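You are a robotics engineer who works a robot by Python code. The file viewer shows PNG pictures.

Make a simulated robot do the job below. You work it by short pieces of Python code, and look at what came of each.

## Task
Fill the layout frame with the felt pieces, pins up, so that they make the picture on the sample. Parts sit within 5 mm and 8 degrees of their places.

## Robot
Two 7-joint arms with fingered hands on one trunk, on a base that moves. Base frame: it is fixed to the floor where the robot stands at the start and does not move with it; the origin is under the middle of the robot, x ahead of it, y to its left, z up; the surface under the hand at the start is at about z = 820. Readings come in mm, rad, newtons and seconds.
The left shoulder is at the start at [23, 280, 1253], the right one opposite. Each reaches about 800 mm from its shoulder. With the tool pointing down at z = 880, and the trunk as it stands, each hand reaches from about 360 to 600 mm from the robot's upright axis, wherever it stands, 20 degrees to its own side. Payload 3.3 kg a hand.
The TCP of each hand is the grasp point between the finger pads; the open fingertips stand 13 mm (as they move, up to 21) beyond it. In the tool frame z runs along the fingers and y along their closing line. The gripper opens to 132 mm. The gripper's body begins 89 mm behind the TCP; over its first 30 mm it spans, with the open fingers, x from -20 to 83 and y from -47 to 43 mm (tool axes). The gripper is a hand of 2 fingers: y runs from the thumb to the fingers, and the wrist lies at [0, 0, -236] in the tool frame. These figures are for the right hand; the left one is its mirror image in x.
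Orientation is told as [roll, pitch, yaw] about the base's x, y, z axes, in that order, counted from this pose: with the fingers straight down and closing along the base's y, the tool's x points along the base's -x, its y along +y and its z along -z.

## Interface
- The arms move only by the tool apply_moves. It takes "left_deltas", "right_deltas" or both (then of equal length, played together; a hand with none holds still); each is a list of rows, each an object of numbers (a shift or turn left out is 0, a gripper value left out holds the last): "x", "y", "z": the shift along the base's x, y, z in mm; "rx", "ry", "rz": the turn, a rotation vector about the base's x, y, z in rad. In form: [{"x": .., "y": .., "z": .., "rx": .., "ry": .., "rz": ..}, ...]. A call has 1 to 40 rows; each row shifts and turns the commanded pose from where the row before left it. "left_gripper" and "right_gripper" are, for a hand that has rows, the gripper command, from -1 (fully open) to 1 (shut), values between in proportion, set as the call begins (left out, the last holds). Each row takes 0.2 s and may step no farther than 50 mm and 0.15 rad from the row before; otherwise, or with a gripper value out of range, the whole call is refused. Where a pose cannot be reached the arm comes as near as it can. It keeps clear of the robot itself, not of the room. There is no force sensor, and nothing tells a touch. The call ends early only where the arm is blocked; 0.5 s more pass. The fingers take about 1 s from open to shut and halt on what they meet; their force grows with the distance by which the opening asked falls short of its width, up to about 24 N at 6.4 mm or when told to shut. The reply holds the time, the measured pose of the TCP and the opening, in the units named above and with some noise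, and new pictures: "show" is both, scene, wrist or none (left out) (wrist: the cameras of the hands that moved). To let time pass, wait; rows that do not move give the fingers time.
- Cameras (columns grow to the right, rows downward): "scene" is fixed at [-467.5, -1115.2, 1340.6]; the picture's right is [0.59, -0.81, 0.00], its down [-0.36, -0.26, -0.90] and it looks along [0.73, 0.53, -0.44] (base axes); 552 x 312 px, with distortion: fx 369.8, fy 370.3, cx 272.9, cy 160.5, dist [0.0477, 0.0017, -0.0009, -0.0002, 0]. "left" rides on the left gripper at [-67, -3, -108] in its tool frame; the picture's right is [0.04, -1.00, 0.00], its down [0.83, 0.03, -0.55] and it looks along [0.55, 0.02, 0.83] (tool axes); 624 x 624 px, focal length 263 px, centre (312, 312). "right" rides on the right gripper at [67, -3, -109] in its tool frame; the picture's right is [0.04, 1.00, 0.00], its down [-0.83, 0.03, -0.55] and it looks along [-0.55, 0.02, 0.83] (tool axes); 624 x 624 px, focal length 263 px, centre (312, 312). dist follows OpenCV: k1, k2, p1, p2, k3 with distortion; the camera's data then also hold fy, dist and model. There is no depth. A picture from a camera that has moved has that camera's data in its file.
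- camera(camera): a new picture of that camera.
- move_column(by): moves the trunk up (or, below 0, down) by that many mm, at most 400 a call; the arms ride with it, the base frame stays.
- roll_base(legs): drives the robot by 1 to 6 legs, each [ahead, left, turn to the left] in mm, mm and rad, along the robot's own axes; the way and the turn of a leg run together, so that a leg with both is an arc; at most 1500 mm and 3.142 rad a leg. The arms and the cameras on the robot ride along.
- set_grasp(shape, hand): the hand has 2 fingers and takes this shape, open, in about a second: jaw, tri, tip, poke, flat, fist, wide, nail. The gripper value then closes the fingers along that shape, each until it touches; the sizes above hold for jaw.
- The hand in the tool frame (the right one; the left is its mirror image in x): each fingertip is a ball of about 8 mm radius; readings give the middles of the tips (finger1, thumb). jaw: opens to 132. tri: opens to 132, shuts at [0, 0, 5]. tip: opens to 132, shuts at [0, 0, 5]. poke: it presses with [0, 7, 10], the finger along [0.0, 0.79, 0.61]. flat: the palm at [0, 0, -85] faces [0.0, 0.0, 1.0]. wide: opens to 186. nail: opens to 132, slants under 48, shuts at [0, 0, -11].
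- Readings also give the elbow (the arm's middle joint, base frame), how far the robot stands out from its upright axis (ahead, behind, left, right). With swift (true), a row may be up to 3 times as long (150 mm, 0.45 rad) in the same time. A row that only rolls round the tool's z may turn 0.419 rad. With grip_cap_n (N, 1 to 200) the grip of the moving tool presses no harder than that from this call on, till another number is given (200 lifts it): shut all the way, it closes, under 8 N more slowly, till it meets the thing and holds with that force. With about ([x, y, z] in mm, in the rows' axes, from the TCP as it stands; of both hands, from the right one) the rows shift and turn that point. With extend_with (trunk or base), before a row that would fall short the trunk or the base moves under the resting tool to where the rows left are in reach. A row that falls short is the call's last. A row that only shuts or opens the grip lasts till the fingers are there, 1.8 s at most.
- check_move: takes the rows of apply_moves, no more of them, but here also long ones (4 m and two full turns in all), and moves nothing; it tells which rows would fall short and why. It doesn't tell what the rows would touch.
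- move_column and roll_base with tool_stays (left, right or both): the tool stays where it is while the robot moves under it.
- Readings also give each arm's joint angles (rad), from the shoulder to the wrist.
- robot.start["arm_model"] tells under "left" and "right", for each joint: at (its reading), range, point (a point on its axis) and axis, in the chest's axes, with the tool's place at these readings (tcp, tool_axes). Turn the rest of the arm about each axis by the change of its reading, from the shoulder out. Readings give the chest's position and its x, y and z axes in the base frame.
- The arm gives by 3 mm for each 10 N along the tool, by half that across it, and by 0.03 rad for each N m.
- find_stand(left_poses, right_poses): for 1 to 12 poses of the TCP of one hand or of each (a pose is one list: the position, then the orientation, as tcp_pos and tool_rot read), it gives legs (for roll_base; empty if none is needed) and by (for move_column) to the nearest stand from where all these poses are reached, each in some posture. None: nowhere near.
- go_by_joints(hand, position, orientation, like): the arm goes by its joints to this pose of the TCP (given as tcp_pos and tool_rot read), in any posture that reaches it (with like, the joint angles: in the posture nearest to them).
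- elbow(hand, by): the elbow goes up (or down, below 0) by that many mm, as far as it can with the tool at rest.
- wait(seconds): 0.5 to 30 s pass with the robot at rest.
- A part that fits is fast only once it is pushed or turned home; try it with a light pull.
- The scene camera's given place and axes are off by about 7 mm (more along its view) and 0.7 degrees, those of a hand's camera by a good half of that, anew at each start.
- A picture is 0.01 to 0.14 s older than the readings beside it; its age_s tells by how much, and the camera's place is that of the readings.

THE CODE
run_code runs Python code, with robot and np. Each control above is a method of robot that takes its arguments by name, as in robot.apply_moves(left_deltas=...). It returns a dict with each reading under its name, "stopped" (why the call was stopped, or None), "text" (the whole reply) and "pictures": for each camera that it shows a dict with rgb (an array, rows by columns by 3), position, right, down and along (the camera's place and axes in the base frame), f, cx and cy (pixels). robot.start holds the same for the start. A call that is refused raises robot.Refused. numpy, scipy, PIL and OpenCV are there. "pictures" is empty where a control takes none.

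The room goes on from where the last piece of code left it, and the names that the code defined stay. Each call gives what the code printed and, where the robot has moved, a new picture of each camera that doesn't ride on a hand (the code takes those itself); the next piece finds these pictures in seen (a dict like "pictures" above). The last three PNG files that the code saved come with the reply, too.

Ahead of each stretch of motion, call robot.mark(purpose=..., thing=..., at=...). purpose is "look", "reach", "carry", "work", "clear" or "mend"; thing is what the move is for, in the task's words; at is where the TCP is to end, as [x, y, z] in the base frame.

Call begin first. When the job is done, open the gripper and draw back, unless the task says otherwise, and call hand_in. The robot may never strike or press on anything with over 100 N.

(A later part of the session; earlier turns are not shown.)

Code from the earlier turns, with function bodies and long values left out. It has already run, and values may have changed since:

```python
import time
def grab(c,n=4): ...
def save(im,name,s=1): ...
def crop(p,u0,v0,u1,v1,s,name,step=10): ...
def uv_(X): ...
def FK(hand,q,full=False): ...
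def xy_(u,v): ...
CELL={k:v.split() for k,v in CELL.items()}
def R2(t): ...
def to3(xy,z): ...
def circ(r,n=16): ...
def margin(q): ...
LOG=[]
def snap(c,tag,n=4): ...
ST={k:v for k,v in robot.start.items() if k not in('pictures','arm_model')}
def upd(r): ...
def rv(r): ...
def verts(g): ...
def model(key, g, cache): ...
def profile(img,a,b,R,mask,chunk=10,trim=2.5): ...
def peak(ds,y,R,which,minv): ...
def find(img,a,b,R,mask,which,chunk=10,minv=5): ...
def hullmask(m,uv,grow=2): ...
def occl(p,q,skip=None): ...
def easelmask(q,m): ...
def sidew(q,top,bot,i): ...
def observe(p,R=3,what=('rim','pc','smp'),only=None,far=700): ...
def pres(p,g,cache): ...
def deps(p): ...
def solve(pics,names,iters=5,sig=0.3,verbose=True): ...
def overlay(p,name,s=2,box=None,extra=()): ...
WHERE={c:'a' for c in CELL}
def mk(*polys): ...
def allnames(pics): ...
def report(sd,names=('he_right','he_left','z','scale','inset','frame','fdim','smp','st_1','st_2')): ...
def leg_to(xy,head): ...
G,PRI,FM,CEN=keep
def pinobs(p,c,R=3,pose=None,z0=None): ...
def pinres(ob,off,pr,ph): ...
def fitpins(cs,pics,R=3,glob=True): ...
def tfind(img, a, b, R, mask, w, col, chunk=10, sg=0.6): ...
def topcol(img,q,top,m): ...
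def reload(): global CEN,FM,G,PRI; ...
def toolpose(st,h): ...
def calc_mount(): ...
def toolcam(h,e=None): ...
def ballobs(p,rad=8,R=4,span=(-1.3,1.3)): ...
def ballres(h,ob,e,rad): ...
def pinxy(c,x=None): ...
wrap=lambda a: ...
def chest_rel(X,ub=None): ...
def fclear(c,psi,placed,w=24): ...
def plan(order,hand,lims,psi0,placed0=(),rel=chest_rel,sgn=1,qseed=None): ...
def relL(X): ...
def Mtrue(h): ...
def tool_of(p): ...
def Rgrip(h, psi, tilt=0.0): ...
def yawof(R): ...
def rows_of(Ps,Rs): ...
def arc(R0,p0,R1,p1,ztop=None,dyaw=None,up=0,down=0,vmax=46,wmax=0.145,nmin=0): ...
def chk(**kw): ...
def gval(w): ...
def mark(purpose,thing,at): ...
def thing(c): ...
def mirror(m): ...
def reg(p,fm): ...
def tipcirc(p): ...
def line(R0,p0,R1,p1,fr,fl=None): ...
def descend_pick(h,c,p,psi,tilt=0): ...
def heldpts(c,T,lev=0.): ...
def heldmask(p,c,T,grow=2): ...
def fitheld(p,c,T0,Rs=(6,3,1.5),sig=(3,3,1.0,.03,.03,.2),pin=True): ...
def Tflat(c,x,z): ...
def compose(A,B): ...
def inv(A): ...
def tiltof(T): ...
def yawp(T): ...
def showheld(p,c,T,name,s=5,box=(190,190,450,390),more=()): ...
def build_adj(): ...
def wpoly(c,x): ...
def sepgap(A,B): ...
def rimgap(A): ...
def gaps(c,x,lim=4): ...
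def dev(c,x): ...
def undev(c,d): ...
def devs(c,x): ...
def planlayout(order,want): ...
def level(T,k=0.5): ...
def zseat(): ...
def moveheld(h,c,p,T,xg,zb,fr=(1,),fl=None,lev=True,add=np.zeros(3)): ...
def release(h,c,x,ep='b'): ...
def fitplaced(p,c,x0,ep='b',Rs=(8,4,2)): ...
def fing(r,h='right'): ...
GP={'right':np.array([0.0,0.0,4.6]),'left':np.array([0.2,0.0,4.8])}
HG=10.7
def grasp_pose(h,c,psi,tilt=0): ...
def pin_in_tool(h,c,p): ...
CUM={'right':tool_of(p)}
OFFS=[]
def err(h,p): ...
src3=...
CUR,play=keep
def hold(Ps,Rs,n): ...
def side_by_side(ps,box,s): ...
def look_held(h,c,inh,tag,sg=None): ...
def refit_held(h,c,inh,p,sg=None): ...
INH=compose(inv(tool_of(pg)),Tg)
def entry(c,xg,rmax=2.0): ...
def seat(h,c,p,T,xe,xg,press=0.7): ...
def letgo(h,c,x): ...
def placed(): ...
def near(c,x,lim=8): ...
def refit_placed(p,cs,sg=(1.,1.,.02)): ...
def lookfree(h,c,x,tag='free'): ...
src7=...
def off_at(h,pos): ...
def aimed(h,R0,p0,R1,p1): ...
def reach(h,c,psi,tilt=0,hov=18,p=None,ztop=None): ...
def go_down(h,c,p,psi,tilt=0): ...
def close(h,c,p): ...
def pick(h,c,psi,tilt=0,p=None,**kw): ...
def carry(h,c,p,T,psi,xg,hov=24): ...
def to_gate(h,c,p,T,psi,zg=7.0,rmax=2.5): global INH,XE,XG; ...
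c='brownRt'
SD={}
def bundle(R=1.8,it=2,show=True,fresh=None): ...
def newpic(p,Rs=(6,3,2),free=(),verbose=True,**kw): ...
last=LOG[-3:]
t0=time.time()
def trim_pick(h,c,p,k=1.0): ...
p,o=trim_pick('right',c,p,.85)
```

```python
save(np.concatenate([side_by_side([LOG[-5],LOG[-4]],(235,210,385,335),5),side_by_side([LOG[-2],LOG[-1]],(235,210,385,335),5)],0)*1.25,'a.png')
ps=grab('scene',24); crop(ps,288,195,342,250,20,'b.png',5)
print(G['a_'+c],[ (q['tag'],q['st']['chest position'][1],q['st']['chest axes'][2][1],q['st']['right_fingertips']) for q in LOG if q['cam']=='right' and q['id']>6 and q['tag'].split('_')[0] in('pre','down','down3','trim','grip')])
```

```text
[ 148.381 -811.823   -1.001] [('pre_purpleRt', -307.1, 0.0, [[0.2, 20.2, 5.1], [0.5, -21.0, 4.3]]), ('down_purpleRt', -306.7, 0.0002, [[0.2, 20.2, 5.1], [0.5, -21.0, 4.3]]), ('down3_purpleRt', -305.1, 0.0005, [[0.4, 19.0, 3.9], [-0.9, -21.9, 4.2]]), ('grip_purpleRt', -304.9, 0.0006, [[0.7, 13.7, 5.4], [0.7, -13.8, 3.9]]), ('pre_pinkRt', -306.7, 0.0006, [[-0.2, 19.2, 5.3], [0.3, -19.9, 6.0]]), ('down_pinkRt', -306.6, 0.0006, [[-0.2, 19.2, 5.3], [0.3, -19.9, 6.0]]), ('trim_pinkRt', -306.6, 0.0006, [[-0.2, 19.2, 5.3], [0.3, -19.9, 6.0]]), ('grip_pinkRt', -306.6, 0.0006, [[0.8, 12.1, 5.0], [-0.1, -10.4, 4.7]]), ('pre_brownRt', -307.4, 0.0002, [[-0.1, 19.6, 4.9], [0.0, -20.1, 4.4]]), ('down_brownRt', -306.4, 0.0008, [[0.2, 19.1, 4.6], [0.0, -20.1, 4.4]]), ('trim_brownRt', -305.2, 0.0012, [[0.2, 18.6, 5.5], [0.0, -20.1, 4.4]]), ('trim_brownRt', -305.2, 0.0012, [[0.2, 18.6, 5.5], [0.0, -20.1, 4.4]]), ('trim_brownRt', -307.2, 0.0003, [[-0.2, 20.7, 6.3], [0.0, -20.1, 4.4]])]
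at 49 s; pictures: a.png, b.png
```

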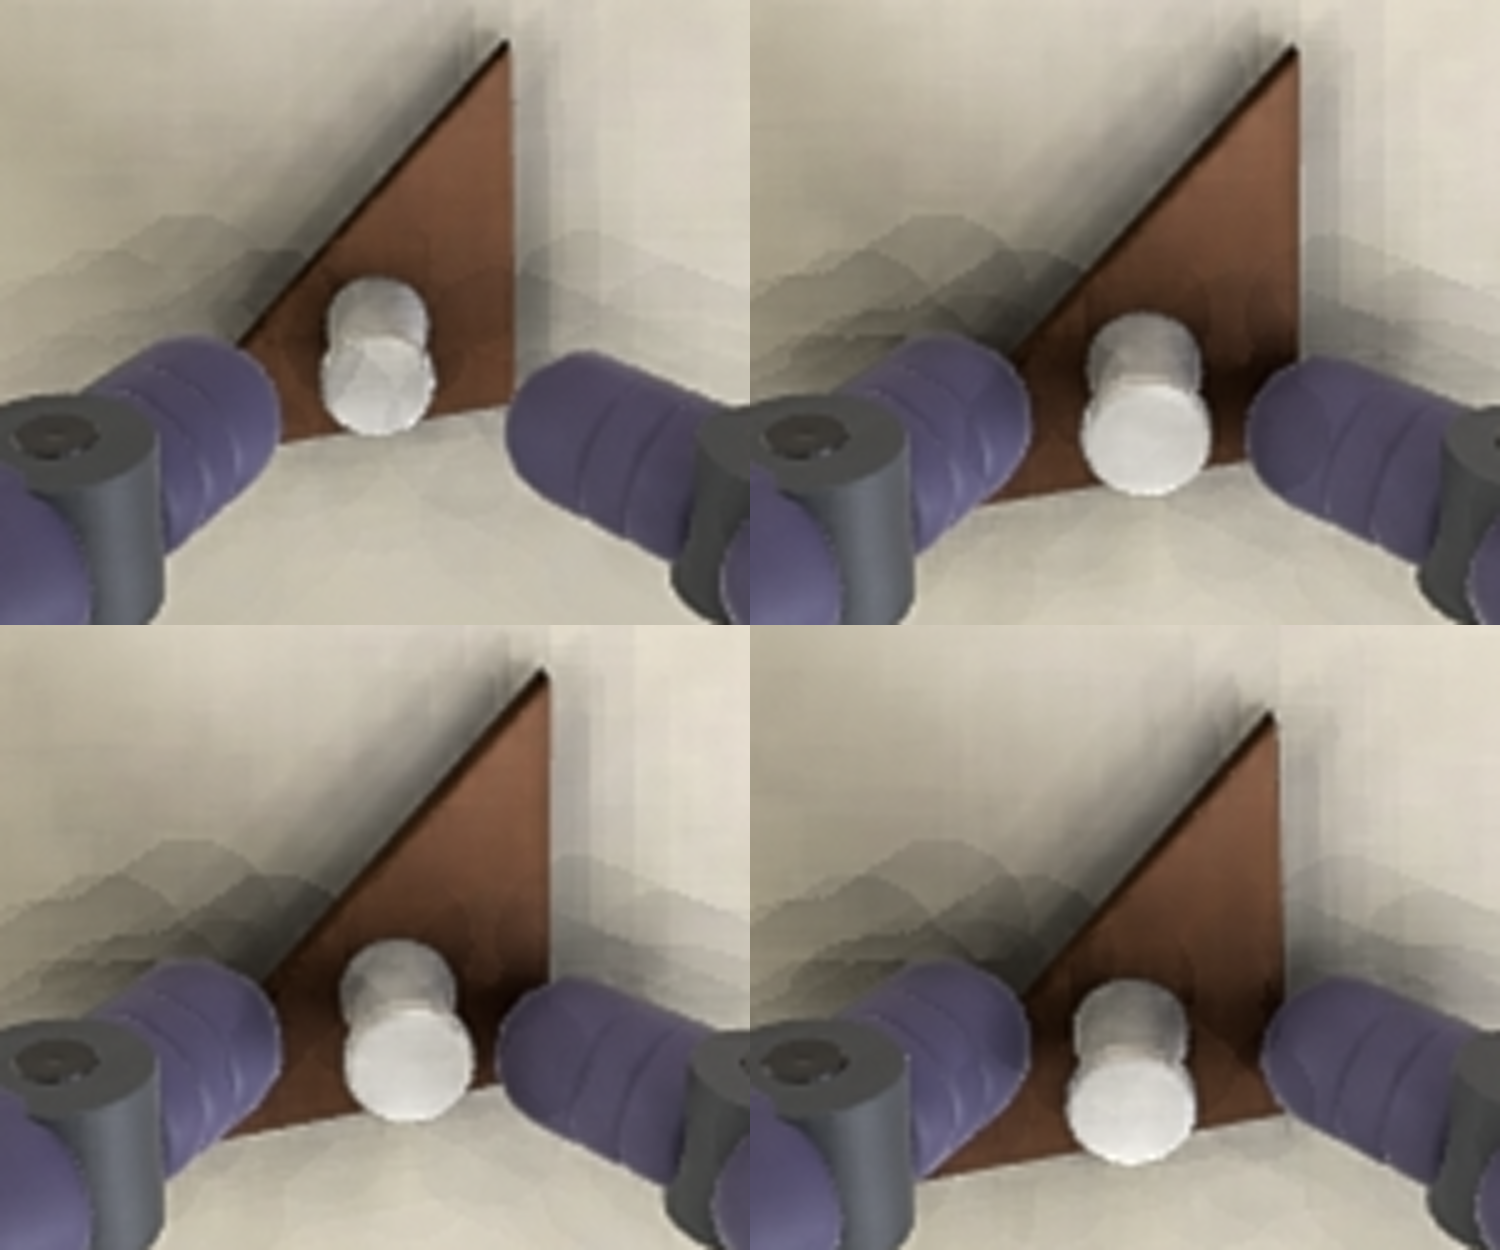

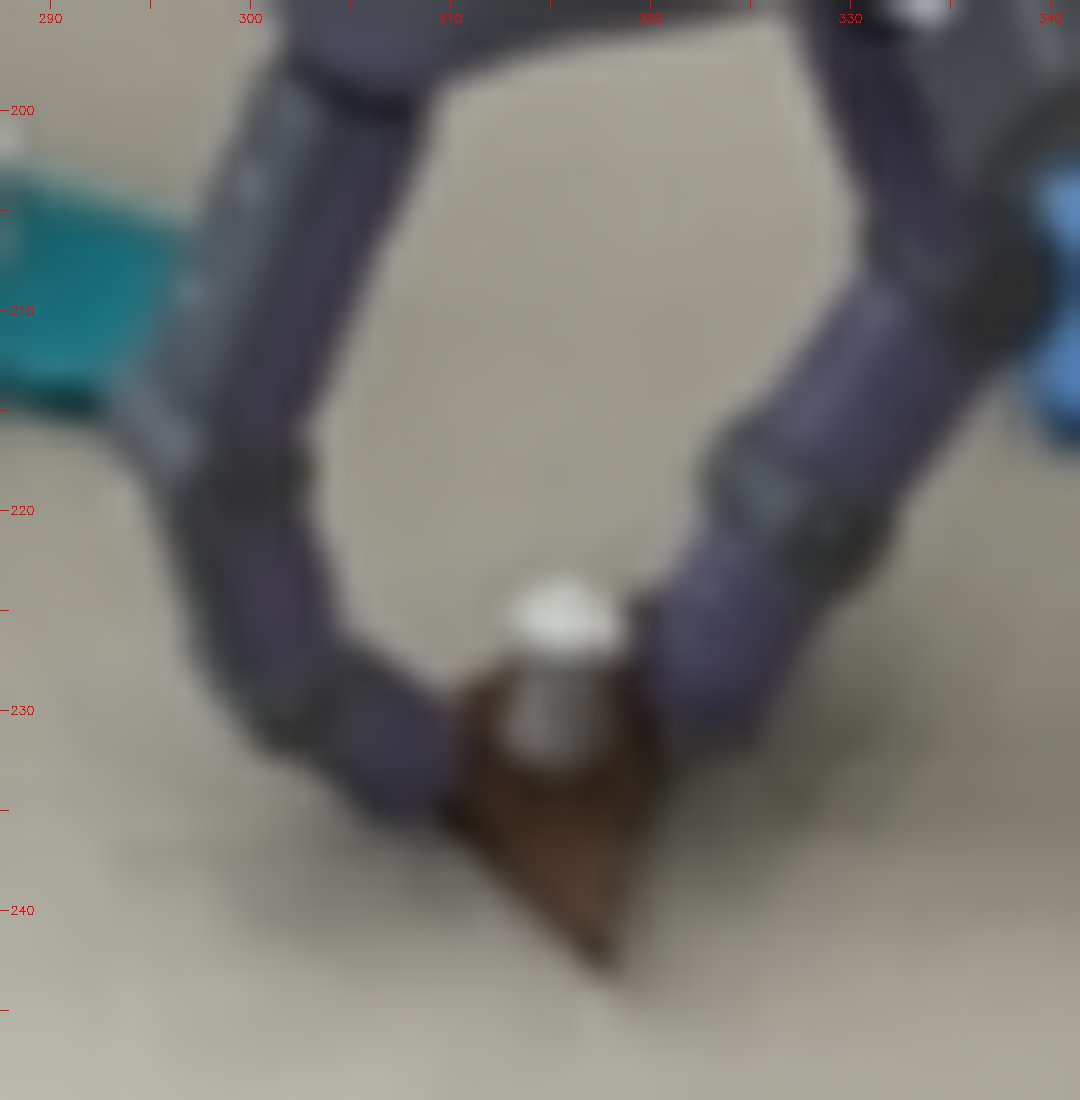

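```python
HG=12.8
for q in LOG[-4:]: q['where'][c]=None; q['obs']=[o for o in q['obs'] if not(o[0][0]=='pc' and o[0][1]==c)]; q.pop('pk',None)
for i in (11,): LOG[i]['skip']=True
OFFS[:]=OFFS[:-2]
def refit_loose(c,p):
    p['where'][c]='a'; PRI['a_'+c]=(G['a_'+c].copy(),np.array([2,2,.06])); newpic(p,(5,2.5,1.5),free=['a_'+c],verbose=False)
refit_loose(c,p); print(G['a_'+c],pin_in_tool('right',c,p)); p['skip']=True
p,o=trim_pick('right',c,p); p['skip']=True; print(ST['right_fingertips'])
if abs(o[0])<1.2 and abs(o[1])<2.2 and -1.5<o[2]<1.5:
    p,T=close('right',c,p); showheld(p,c,T,'g.png',5,(200,170,440,370),tipcirc(p))
```

```text
[ 148.315 -811.847   -1.   ] [-1.121 -1.327 -4.825]
  cmd [1.73 0.27 4.82]
trim t 50.0 pin off the grip point [-1.55 -0.83 -0.96]
  err [-0.57 -1.08 -0.95] off [-2.43  0.49  1.11 -0.19 -0.04 -0.28] [0.827, 1.592, -2.012, 1.88, -0.4, -0.274, -0.768]
[[0.6, 19.4, 4.9], [0.0, -20.1, 4.4]]
at 50 s; pictures: scene
```

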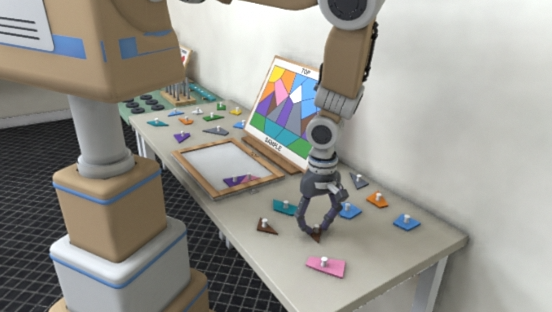

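```python
p,T=close('right',c,p); showheld(p,c,T,'g.png',5,(200,170,440,370),tipcirc(p)); print(ST['chest position'])
```

```text
t 51.3 w 8.5 [[0.0, 11.4, 4.8], [0.2, -10.4, 4.0]]
grip: shift [-0.89  0.89  0.04] [-0.2  0.1  1.4] in hand [-1.66  0.52 16.26] [(0, 6), (2, 6)] 0.2
[-31.3, -307.4, 1351.7]
at 51 s; pictures: scene, g.png
```

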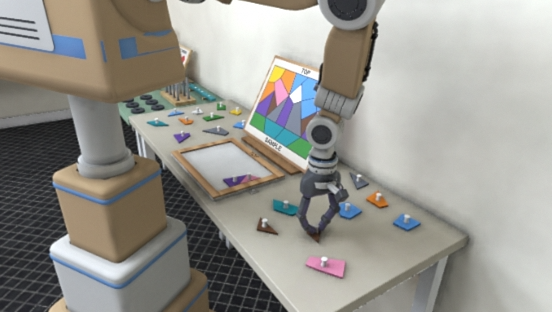

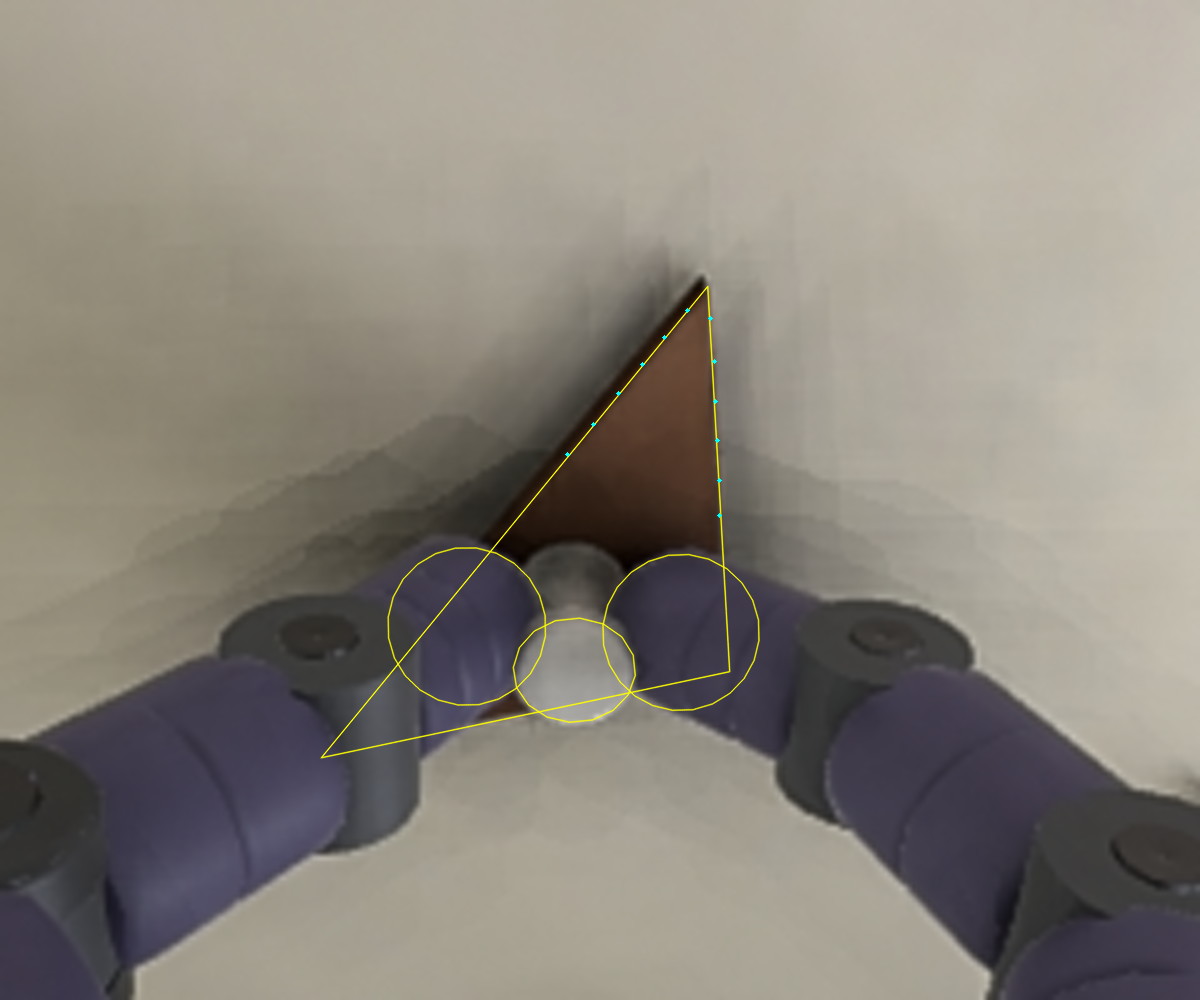

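```python
GP['right']=np.array([-0.6,0.3,4.6])
p,T,x=to_gate('right',c,p,T,28)
```

```text
aim [ 0.29  0.66 -0.1 ] {'purpleRt': 0.44, 'pinkRt': 0.6} entry [-1.2  0.5 -0.1] 1.87
hover_brownRt t 54.4 w 7.0 dev [-1.36  0.12  0.91] bottom 25.1..25.5 tilt [-0.3 -0.2] gaps {'purpleRt': 1.35, 'pinkRt': 2.54} | slip [-0.25 -0.01  0.01] [0.1 0.  0.9] fit 14 0.04 cam 238 0.12
  err [-0.18  0.41  1.23] off [-1.35  3.87  3.47 -0.42  0.24 -0.05] [1.189, 0.569, -1.963, 2.1, -1.197, -0.588, 1.581]
  cmd [  0.32  -0.27 -18.24] [ 0.    0.   -1.01]
gate_brownRt t 56.2 w 7.0 dev [0.49 0.11 0.06] bottom 7.1..7.4 tilt [-0.3 -0.1] gaps {'purpleRt': 0.05, 'pinkRt': 0.83} | slip [-0.25 -0.    0.02] [0.1 0.2 0.9] fit 14 0.1 cam 211 0.12
  err [-1.01 -1.44  0.17] off [-2.35  2.43  3.64 -0.4   0.13  0.14] [1.14, 0.571, -1.97, 2.037, -1.143, -0.614, 1.518]
at 56 s; pictures: scene, h.png
```

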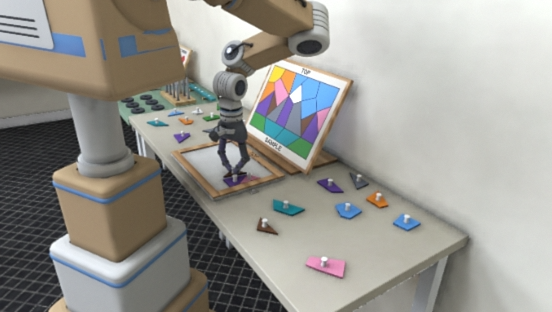

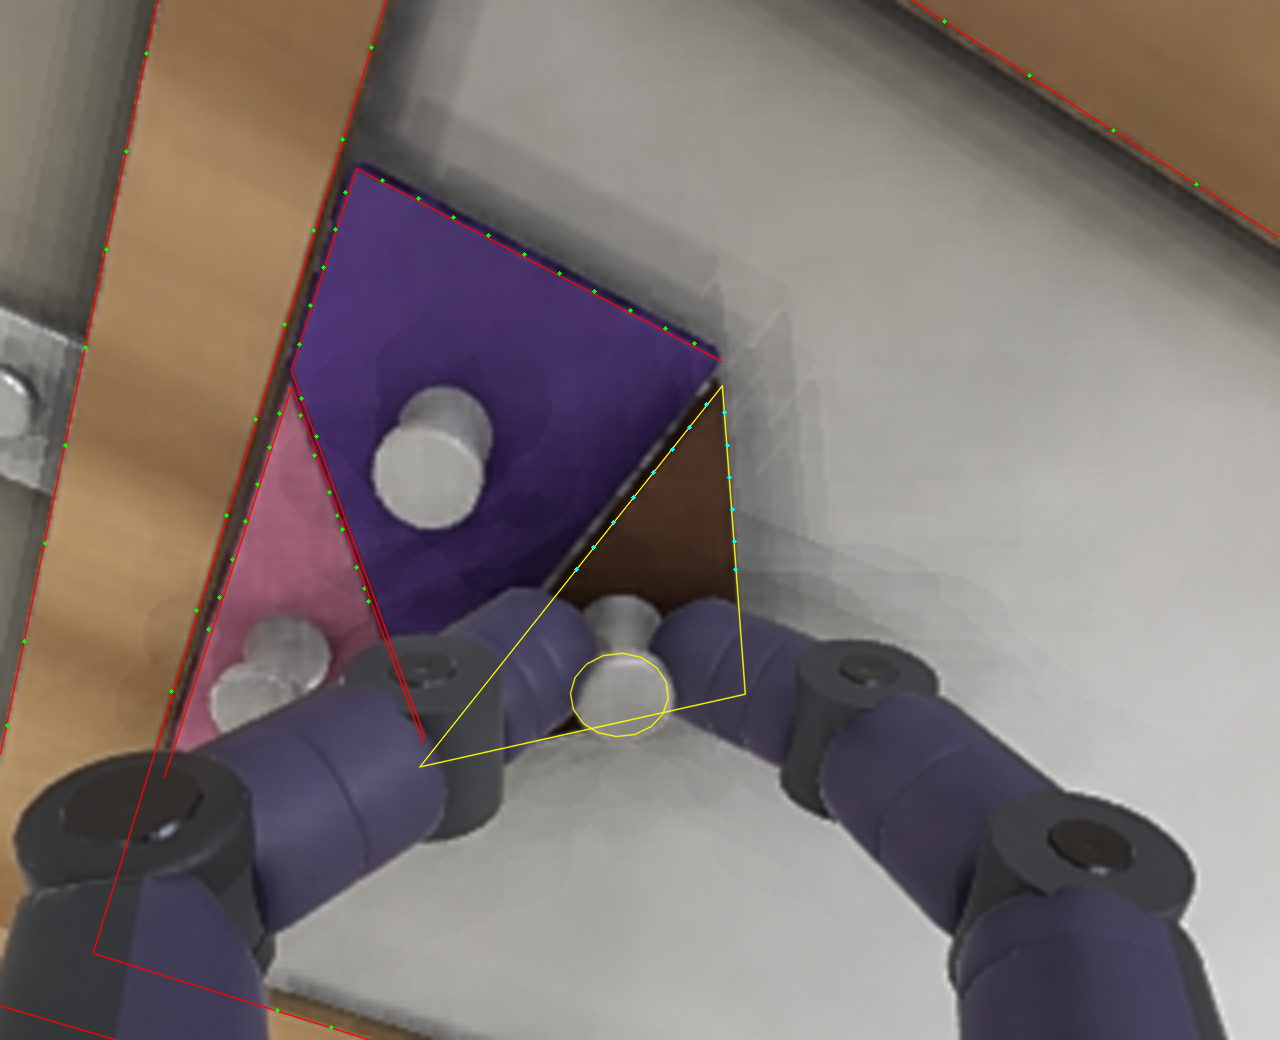

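```python
print(ST['chest position'],ST['chest axes'][2],LOG[-2]['st']['chest position'],LOG[-2]['st']['chest axes'][2],LOG[-2]['st']['right_elbow'],ST['right_elbow'])
r=upd(robot.wait(seconds=0.5)); p,T,x=look_held('right',c,INH,'wait'); p['skip']=True
print(ST['chest position'],ST['chest axes'][2])
def jac(h,q,st):
    t,R,pts,ax=FK(h,q,True); A=np.array(st['chest axes']).T; return np.r_[A@np.cross(ax,t-pts).T,A@ax.T]
J=jac('right',ST['right_joint angles'],ST); print(np.round(J[:3]),np.round(J[3:],2))
for o in OFFS: print(o[1],np.round(o[3],2),o[4])
```

```text
[-30.0, -305.3, 1354.5] [0.0053, 0.0017, 1.0] [-29.9, -305.1, 1354.5] [0.0053, 0.0018, 1.0] [284.5, -675.8, 1246.6] [278.1, -679.4, 1235.1]
wait_brownRt t 56.7 w 7.0 dev [0.48 0.17 0.05] bottom 7.1..7.4 tilt [-0.3 -0.1] gaps {'purpleRt': 0.07, 'pinkRt': 0.8} | slip [-0.26 -0.    0.02] [0.1 0.2 0.9] fit 14 0.11 cam 211 0.11
  err [-0.93 -1.45  0.21] off [-2.28  2.41  3.68 -0.41  0.14  0.14] [1.14, 0.571, -1.97, 2.035, -1.143, -0.614, 1.518]
[-30.0, -305.3, 1354.5] [0.0053, 0.0017, 1.0]
[[ 492.  105.  236. -290.    3. -236.    0.]
 [  76. -379.  350.  154.  264.    3.   -0.]
 [ 200.  -20.  146.  117.   -1.   -3.    0.]] [[ 0.15 -0.41  0.84  0.52  0.82  0.01  0.01]
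 [-0.99 -0.07 -0.42  0.41 -0.01  1.   -0.01]
 [ 0.   -0.91 -0.35  0.75 -0.57 -0.01 -1.  ]]
down_pinkRt [ 1.17  1.46  1.27 -0.02 -0.08 -0.02] [1.002, 1.19, -1.752, 1.703, -0.876, -0.288, -0.88]
trim_pinkRt [ 0.89  1.31  2.33 -0.03 -0.09 -0.02] [0.998, 1.196, -1.754, 1.707, -0.871, -0.288, -0.885]
hover_pinkRt [-1.08  3.87  1.84 -0.53  0.31  0.01] [1.08, 0.792, -1.81, 2.1, -1.213, -0.593, 1.752]
wait_pinkRt [-1.17  3.87  2.03 -0.48  0.29  0.04] [1.08, 0.794, -1.81, 2.101, -1.211, -0.593, 1.751]
wait_pinkRt [-1.17  3.87  2.03 -0.48  0.29  0.04] [1.08, 0.794, -1.81, 2.101, -1.211, -0.593, 1.751]
gate_pinkRt [-1.27  3.04  2.67 -0.54  0.29 -0.27] [1.045, 0.798, -1.81, 2.033, -1.152, -0.599, 1.662]
seat_pinkRt [-0.77  4.17  2.75 -0.48  0.22 -0.15] [1.021, 0.789, -1.813, 2.011, -1.124, -0.614, 1.637]
trim_brownRt [-2.43  0.49  1.11 -0.19 -0.04 -0.28] [0.827, 1.592, -2.012, 1.88, -0.4, -0.274, -0.768]
hover_brownRt [-1.35  3.87  3.47 -0.42  0.24 -0.05] [1.189, 0.569, -1.963, 2.1, -1.197, -0.588, 1.581]
gate_brownRt [-2.35  2.43  3.64 -0.4   0.13  0.14] [1.14, 0.571, -1.97, 2.037, -1.143, -0.614, 1.518]
wait_brownRt [-2.28  2.41  3.68 -0.41  0.14  0.14] [1.14, 0.571, -1.97, 2.035, -1.143, -0.614, 1.518]
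at 57 s; pictures: scene
```

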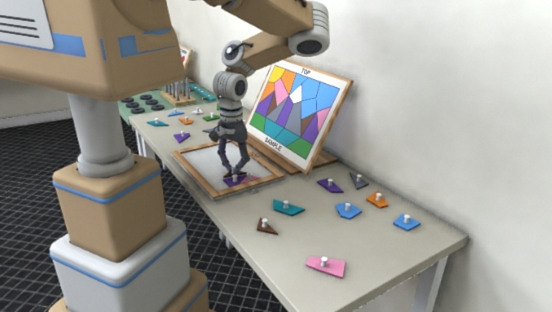

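```python
def seat(h,c,p,T,xe,xg,press=0.5):
    Tt=tool_of(p); inh=compose(inv(Tt),level(T,0.)); z0=T[1][2]-zseat(); Ps=[Tt[1]];Rs=[Tt[0]]
    far=np.linalg.norm(xe[:2]-xg[:2])>0.6
    for f,z in ([(0,z0*.8),(0,3.0),(.6,1.0),(1,-press)] if far else [(0,z0*.8),(.5,2.4),(1,-press)]):
        R1,p1=compose(Tflat(c,xe+(xg-xe)*f,zseat()+z),inv(inh)); Ps.append(p1);Rs.append(R1)
    play(h,*hold(np.array(Ps),Rs,1))
    p,T,x=look_held(h,c,INH,'seat',sg=(.8,.8,.3,.02,.02,.04)); refit_placed(p,placed()); print('  aim',devs(c,xg),'gaps',gaps(c,x),ST['chest position'],ST[h+'_fingertips'])
    showheld(p,c,T,'s.png',4,(160,130,480,390)); return p,T,x
p,T,x=seat('right',c,p,T,XE,XG)
```

```text
seat_brownRt t 57.8 w 7.3 dev [-0.93  0.72  0.53] bottom -0.3..-0.1 tilt [-0.4  0.3] gaps {'purpleRt': 1.27, 'pinkRt': 1.85} | slip [0.21 0.42 0.13] [0.  0.5 1.4] fit 14 0.05 cam 196 0.13
  err [0.04 0.68 0.21] off [-2.24  3.1   3.89 -0.37  0.2   0.31] [1.122, 0.569, -1.972, 2.004, -1.117, -0.618, 1.482]
  moved {'purpleRt': [-0.24, -0.61, -0.18], 'pinkRt': [-0.43, -0.3, -0.33]}
  aim [ 0.29  0.66 -0.1 ] gaps {'purpleRt': 1.55, 'pinkRt': 2.29} [-29.6, -305.0, 1353.9] [[0.0, 11.4, 4.8], [-1.1, -9.9, 4.1]]
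at 58 s; pictures: scene, s.png
```

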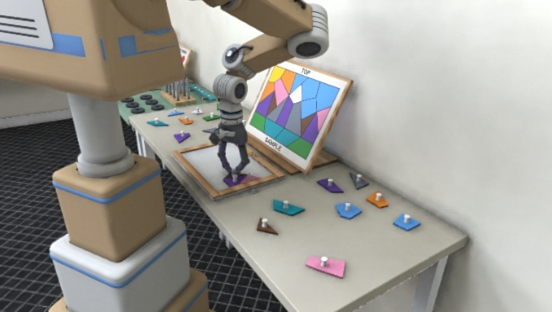

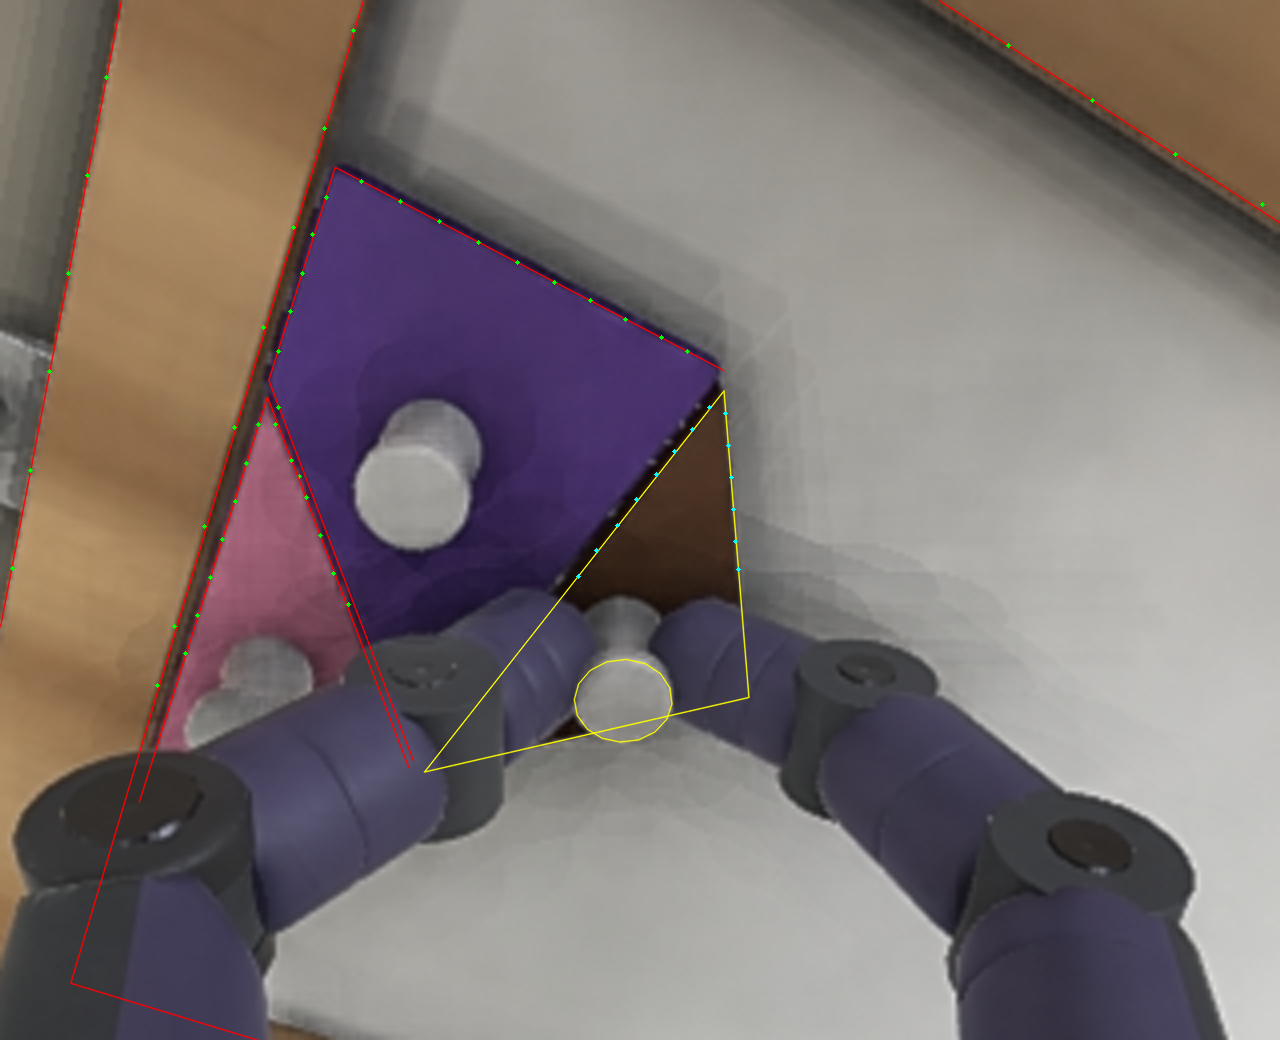

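```python
def nudge(h,c,p,T,xg,k=1.0,extra=0.5,up=0.4):
    Tt=tool_of(p); x=np.r_[0,0,yawp(T)]; x[:2]=T[1][:2]-R2(x[2])@G['pin_'+c]; d=xg[:2]-x[:2]; n=np.linalg.norm(d); xt=np.r_[x[:2]+d*(k+extra/max(n,.3)),xg[2]]
    R1,p1=compose(Tflat(c,xt,T[1][2]),inv(compose(inv(Tt),level(T,0.))))
    Ps=np.array([Tt[1],Tt[1]*.4+p1*.6+[0,0,up],p1,p1]); play(h,Ps,[Tt[0],R1,R1,R1]); print('  cmd',np.round(p1-Tt[1],2))
    p,T,x=look_held(h,c,compose(inv(Tt),T),'nudge',sg=(.8,.8,.3,.02,.02,.04)); refit_placed(p,placed()); print('  gaps',gaps(c,x))
    showheld(p,c,T,'s.png',4,(160,130,480,390)); return p,T,x
p,T,x=nudge('right',c,p,T,undev(c,np.array([.6,.6,0])))
p,x=letgo('right',c,x); overlay(p,'a.png',4,(160,130,480,390))
```

```text
cmd [-0.87 -1.82  0.  ]
nudge_brownRt t 58.5 w 7.2 dev [-0.27  0.25  0.28] bottom -0.1..0.3 tilt [-0.2  0.5] gaps {'purpleRt': 0.96, 'pinkRt': 1.7} | slip [0.15 0.05 0.07] [0.1 0.1 0.5] fit 15 0.06 cam 194 0.1
  err [0.06 1.34 0.13] off [-2.3   4.37  3.88 -0.35  0.25  0.04] [1.119, 0.572, -1.97, 2.009, -1.119, -0.621, 1.496]
  gaps {'purpleRt': 1.11, 'pinkRt': 1.77}
  t 59.8 w 28.3 [[0.0, 22.6, 6.2], [-0.9, -21.7, 4.2]]
free t 59.8 w 28.3 dev [-0.12 -0.08  0.14] [-0.14 -0.02  0.12] gaps {'purpleRt': 1.17, 'pinkRt': 1.78} fit 19 0.06 cam 220 0.08
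at 60 s; pictures: scene, s.png, a.png
```

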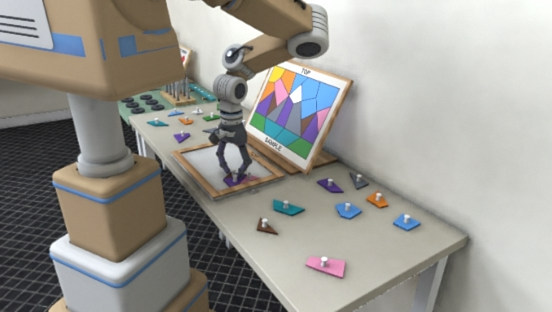

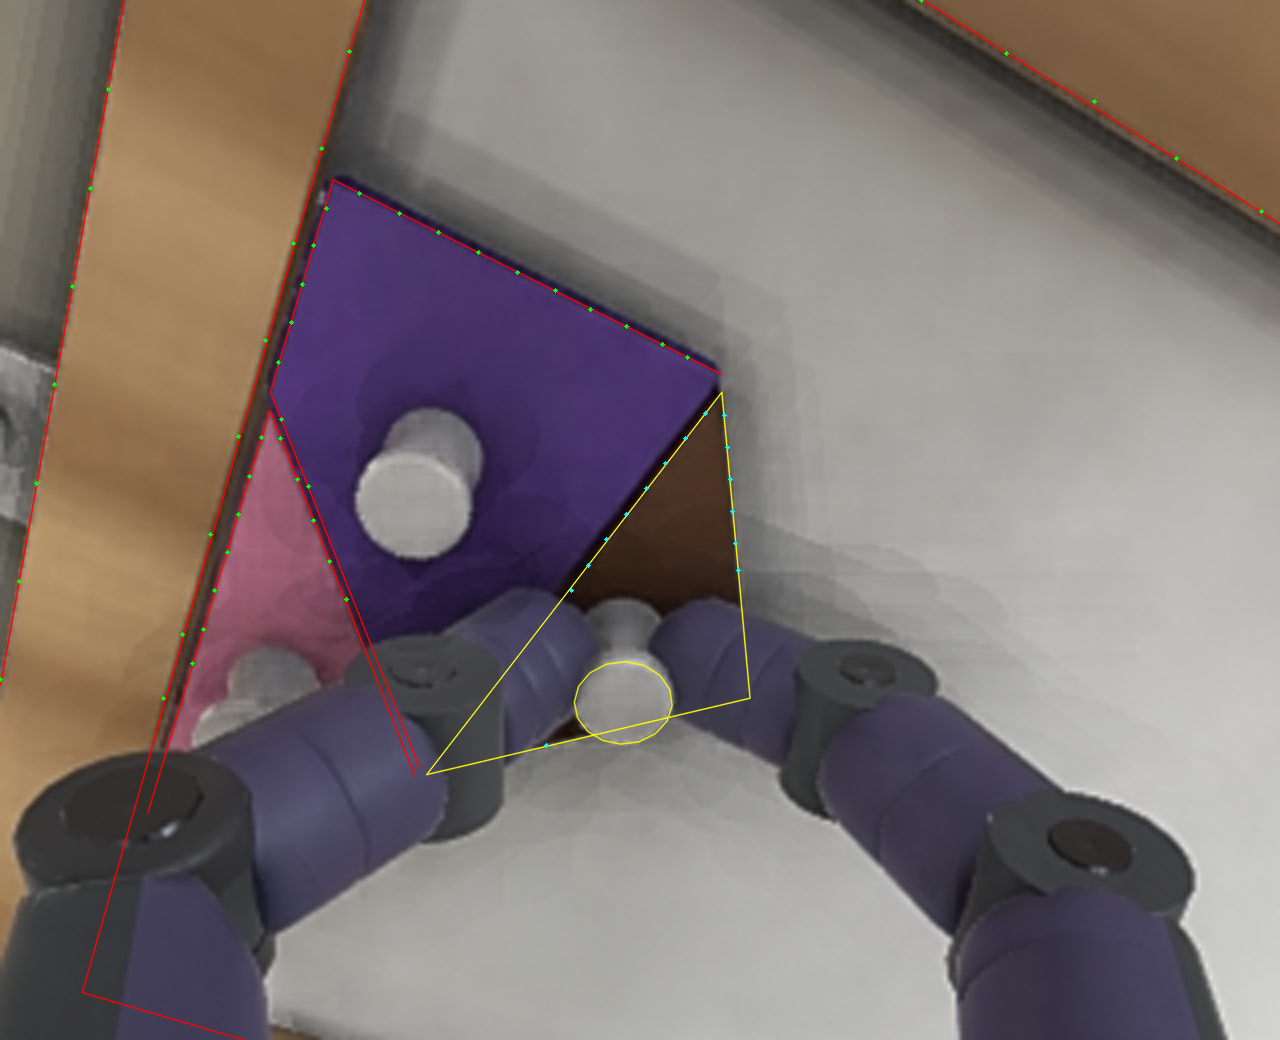

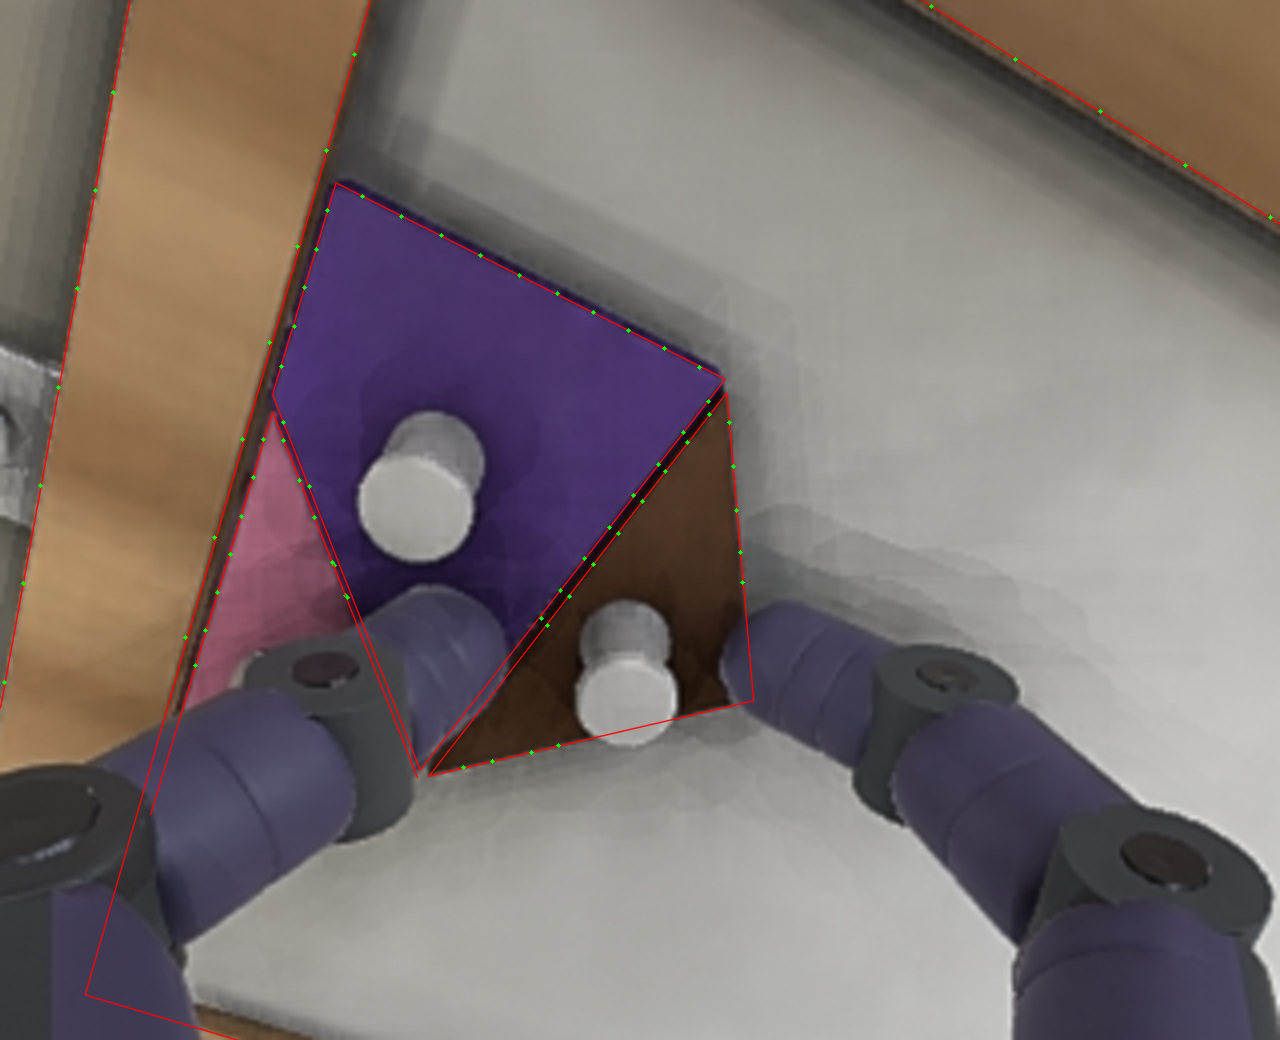

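```python
HIST=[]
def play(h,Ps,Rs,g=None,check=True,**kw):
    rows=rows_of(Ps,Rs); a={h+'_deltas':rows}
    if check:
        t=chk(**a)
        if t: raise RuntimeError(t)
    if g is not None: a[h+'_gripper']=float(g)
    q0=ST[h+'_joint angles']; t0=ST['time_s']
    r=upd(robot.apply_moves(**a,**kw)); CUR[h]=(Rs[-1],Ps[-1].copy()); CUM[h]=(Rs[-1]@Rs[0].T@CUM[h][0],CUM[h][1]+Ps[-1]-Ps[0])
    HIST.append(dict(h=h,rows=rows,q0=q0,q1=r[h+'_joint angles'],dt=r['time_s']-t0,noff=len(OFFS),st=dict(ST)))
    if r['stopped']: raise RuntimeError(r['text'])
    return r
src3=src3.replace("5+0.5*d1","2.5+0.6*d1"); keep=(CUR,play); exec(src3); CUR,play=keep
src7=src7.replace("G['z'][0]+G['z'][1]+HG-0.7]","G['z'][0]+G['z'][1]+HG-0.3]"); exec(src7)
c='blueMid'; p,T=pick('right',c,35,p=p)
```

```text
pre t 64.4 pin moved [-0.6  -0.25] {'blueMid': ([-0.8, 0.5], 21, 0.14)} cam 83 0.06
  err [-1.38  0.21  0.14] off [-1.13  2.31  1.96 -0.09  0.27 -0.15] [1.084, 1.171, -2.094, 0.693, -0.689, 0.538, -0.255]
down t 65.4 pin off the grip point [ 0.62 -0.07 -0.6 ]
  err [ 0.68  0.24 -0.3 ] off [-0.45  2.55  1.66 -0.03  0.13 -0.05] [0.979, 1.087, -2.098, 0.557, -0.611, 0.621, -0.208]
  t 66.4 w 4.7 [[0.5, 12.0, 5.3], [0.1, -10.8, 5.4]]
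grip: shift [-0.67  0.52  0.03] [-0.2 -0.3 -0.7] in hand [-0.32  0.78 16.35] [(0, 4), (1, 8), (2, 6), (3, 5)] 0.11
at 66 s; pictures: scene, g.png
```

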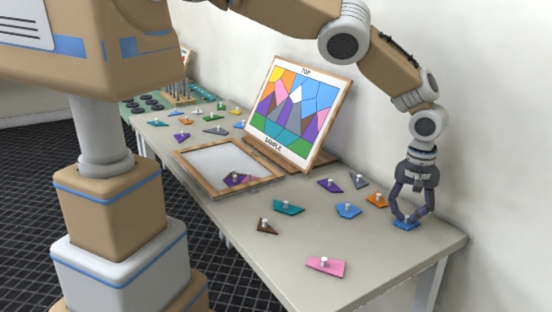

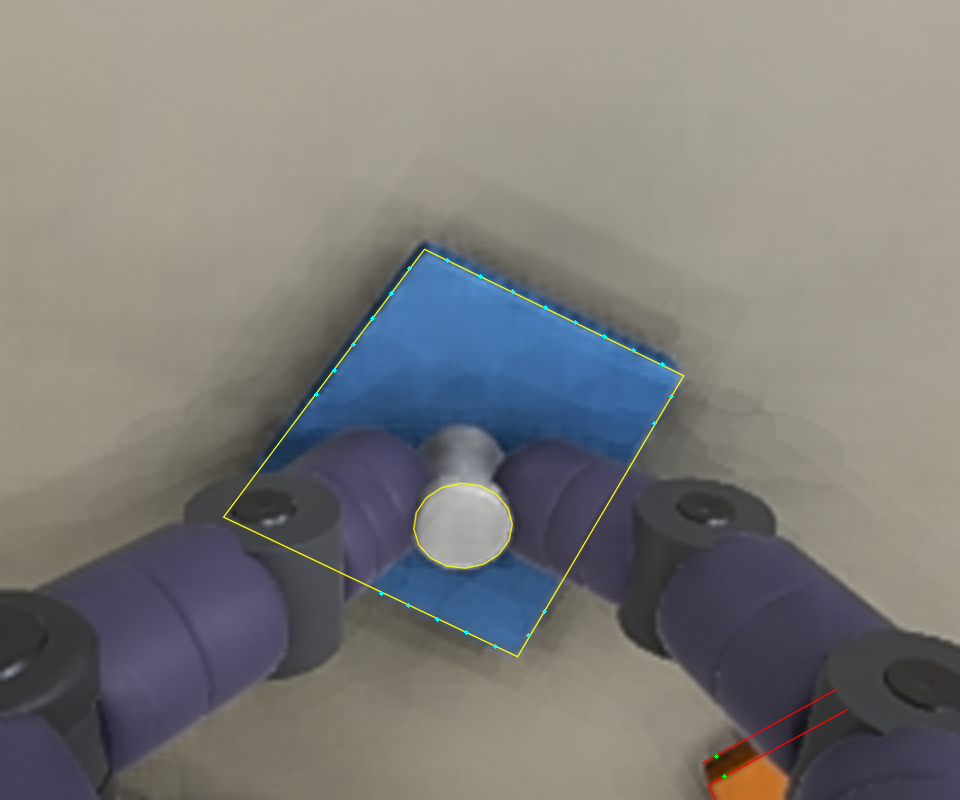

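```python
src8=r'''
def hand_spheres(h,held=0):
    s=1 if h=='right' else -1
    L=[(0,0,5,12),(0,22,5,10),(0,-22,5,10),(0,34,-16,12),(0,-34,-16,12),(0,45,-45,15),(0,-45,-45,15),(0,38,-80,16),(0,-38,-80,16),(0,22,-110,28),(0,-22,-110,28),(0,0,-150,36),(0,0,-190,36),(0,0,-236,52),(s*67,-3,-112,24),(s*55,0,-135,18),(0,0,-300,62)]
    return np.array(L,float)
def clearance(h,Ps,Rs,held=0):
    sp=hand_spheres(h); s=G['smp']; Re=rv(s[3:6]); out=[]
    for p,R in zip(Ps,Rs):
        X=sp[:,:3]@R.T+p; r=sp[:,3]
        if held: X=np.r_[X,to3(circ(held,12)+p[:2],p[2]-20)]; r=np.r_[r,np.full(12,3.)]
        L=(X-s[:3])@Re; d=np.linalg.norm(np.maximum(np.maximum(np.array([-21,-33,-14])-L,L-np.array([350,252,1])),0),axis=1)-r
        out.append((d.min(),(726-uv_(X)[:,0]-r).min()))
    return np.array(out)
def safe_arc(h,R0,p0,R1,p1,held=0,**kw):
    for bow in range(0,260,20):
        Ps,Rs=arc(R0,p0,R1,p1,bow=np.r_[xy_(-bow,0),0],**kw); cl=clearance(h,Ps,Rs,held); need=np.minimum(28,np.minimum(cl[0],cl[-1])-2)
        if (cl.min(0)>=need).all(): break
    else: raise RuntimeError('no clear path %s'%cl.min(0))
    print('  path rows',len(Ps)-1,'bow',bow,'clear easel/wall',np.round(cl.min(0)))
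    if cl.min()<8: raise RuntimeError('too close')
    return Ps,Rs
'''
exec(src8)
src3=src3.replace("nmin=0):","nmin=0,bow=0):").replace("    mid=(1-s)**3*a+3*s*(1-s)**2*c1+3*s*s*(1-s)*c2+s**3*b;","    mid=(1-s)**3*a+3*s*(1-s)**2*c1+3*s*s*(1-s)*c2+s**3*b+16*(s*(1-s))**2*bow;")
keep=(CUR,play); exec(src3); CUR,play=keep
src7=src7.replace("Ps,Rs=arc(R0,p0,R1,p1,ztop","Ps,Rs=safe_arc(h,R0,p0,R1,p1,ztop").replace("Ps,Rs=arc(*Tt,R1,p1,ztop","Ps,Rs=safe_arc(h,*Tt,R1,p1,held=np.linalg.norm(lpoly(c)-G['pin_'+c],axis=1).max(),ztop").replace("HG-0.3]","HG+0.1]"); exec(src7)
p,T,x=to_gate('right',c,p,T,151)
```

```text
aim [-0.24 -0.32  0.02] {'brownRt': 0.81, 'purpleRt': 2.18, 'pinkRt': 1.07} entry [-0.83  0.48  0.02] 1.8
  path rows 20 bow 0 clear easel/wall [47. 28.]
hover_blueMid t 71.4 w 5.3 dev [-0.16 -0.26 -0.09] bottom 21.8..22.2 tilt [ 0.3 -0.2] gaps {'brownRt': 0.76, 'purpleRt': 2.14, 'pinkRt': 1.0} | slip [0.16 0.31 0.02] [-0.3 -0.4 -0.1] fit 20 0.1 cam 150 0.14
  err [-1.04 -0.74 -2.03] off [-2.71  2.47  1.18  0.26 -0.32  0.01] [1.299, 0.553, -2.046, 1.967, -1.068, -0.447, -0.775]
  cmd [  0.93   0.36 -14.99] [0.   0.   0.11]
gate_blueMid t 72.5 w 5.3 dev [-0.43  1.63  0.19] bottom 6.7..7.1 tilt [0.2 0.3] gaps {'brownRt': 2.41, 'purpleRt': 3.85, 'pinkRt': 2.64} | slip [0.37 0.2  0.06] [-0.2  0.1  0.1] fit 23 0.15 cam 149 0.15
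  err [ 0.73 -0.64 -0.19] off [-1.98  1.83  0.98  0.11 -0.25 -0.07] [1.285, 0.534, -2.08, 1.916, -1.016, -0.443, -0.812]
at 73 s; pictures: scene, h.png
```

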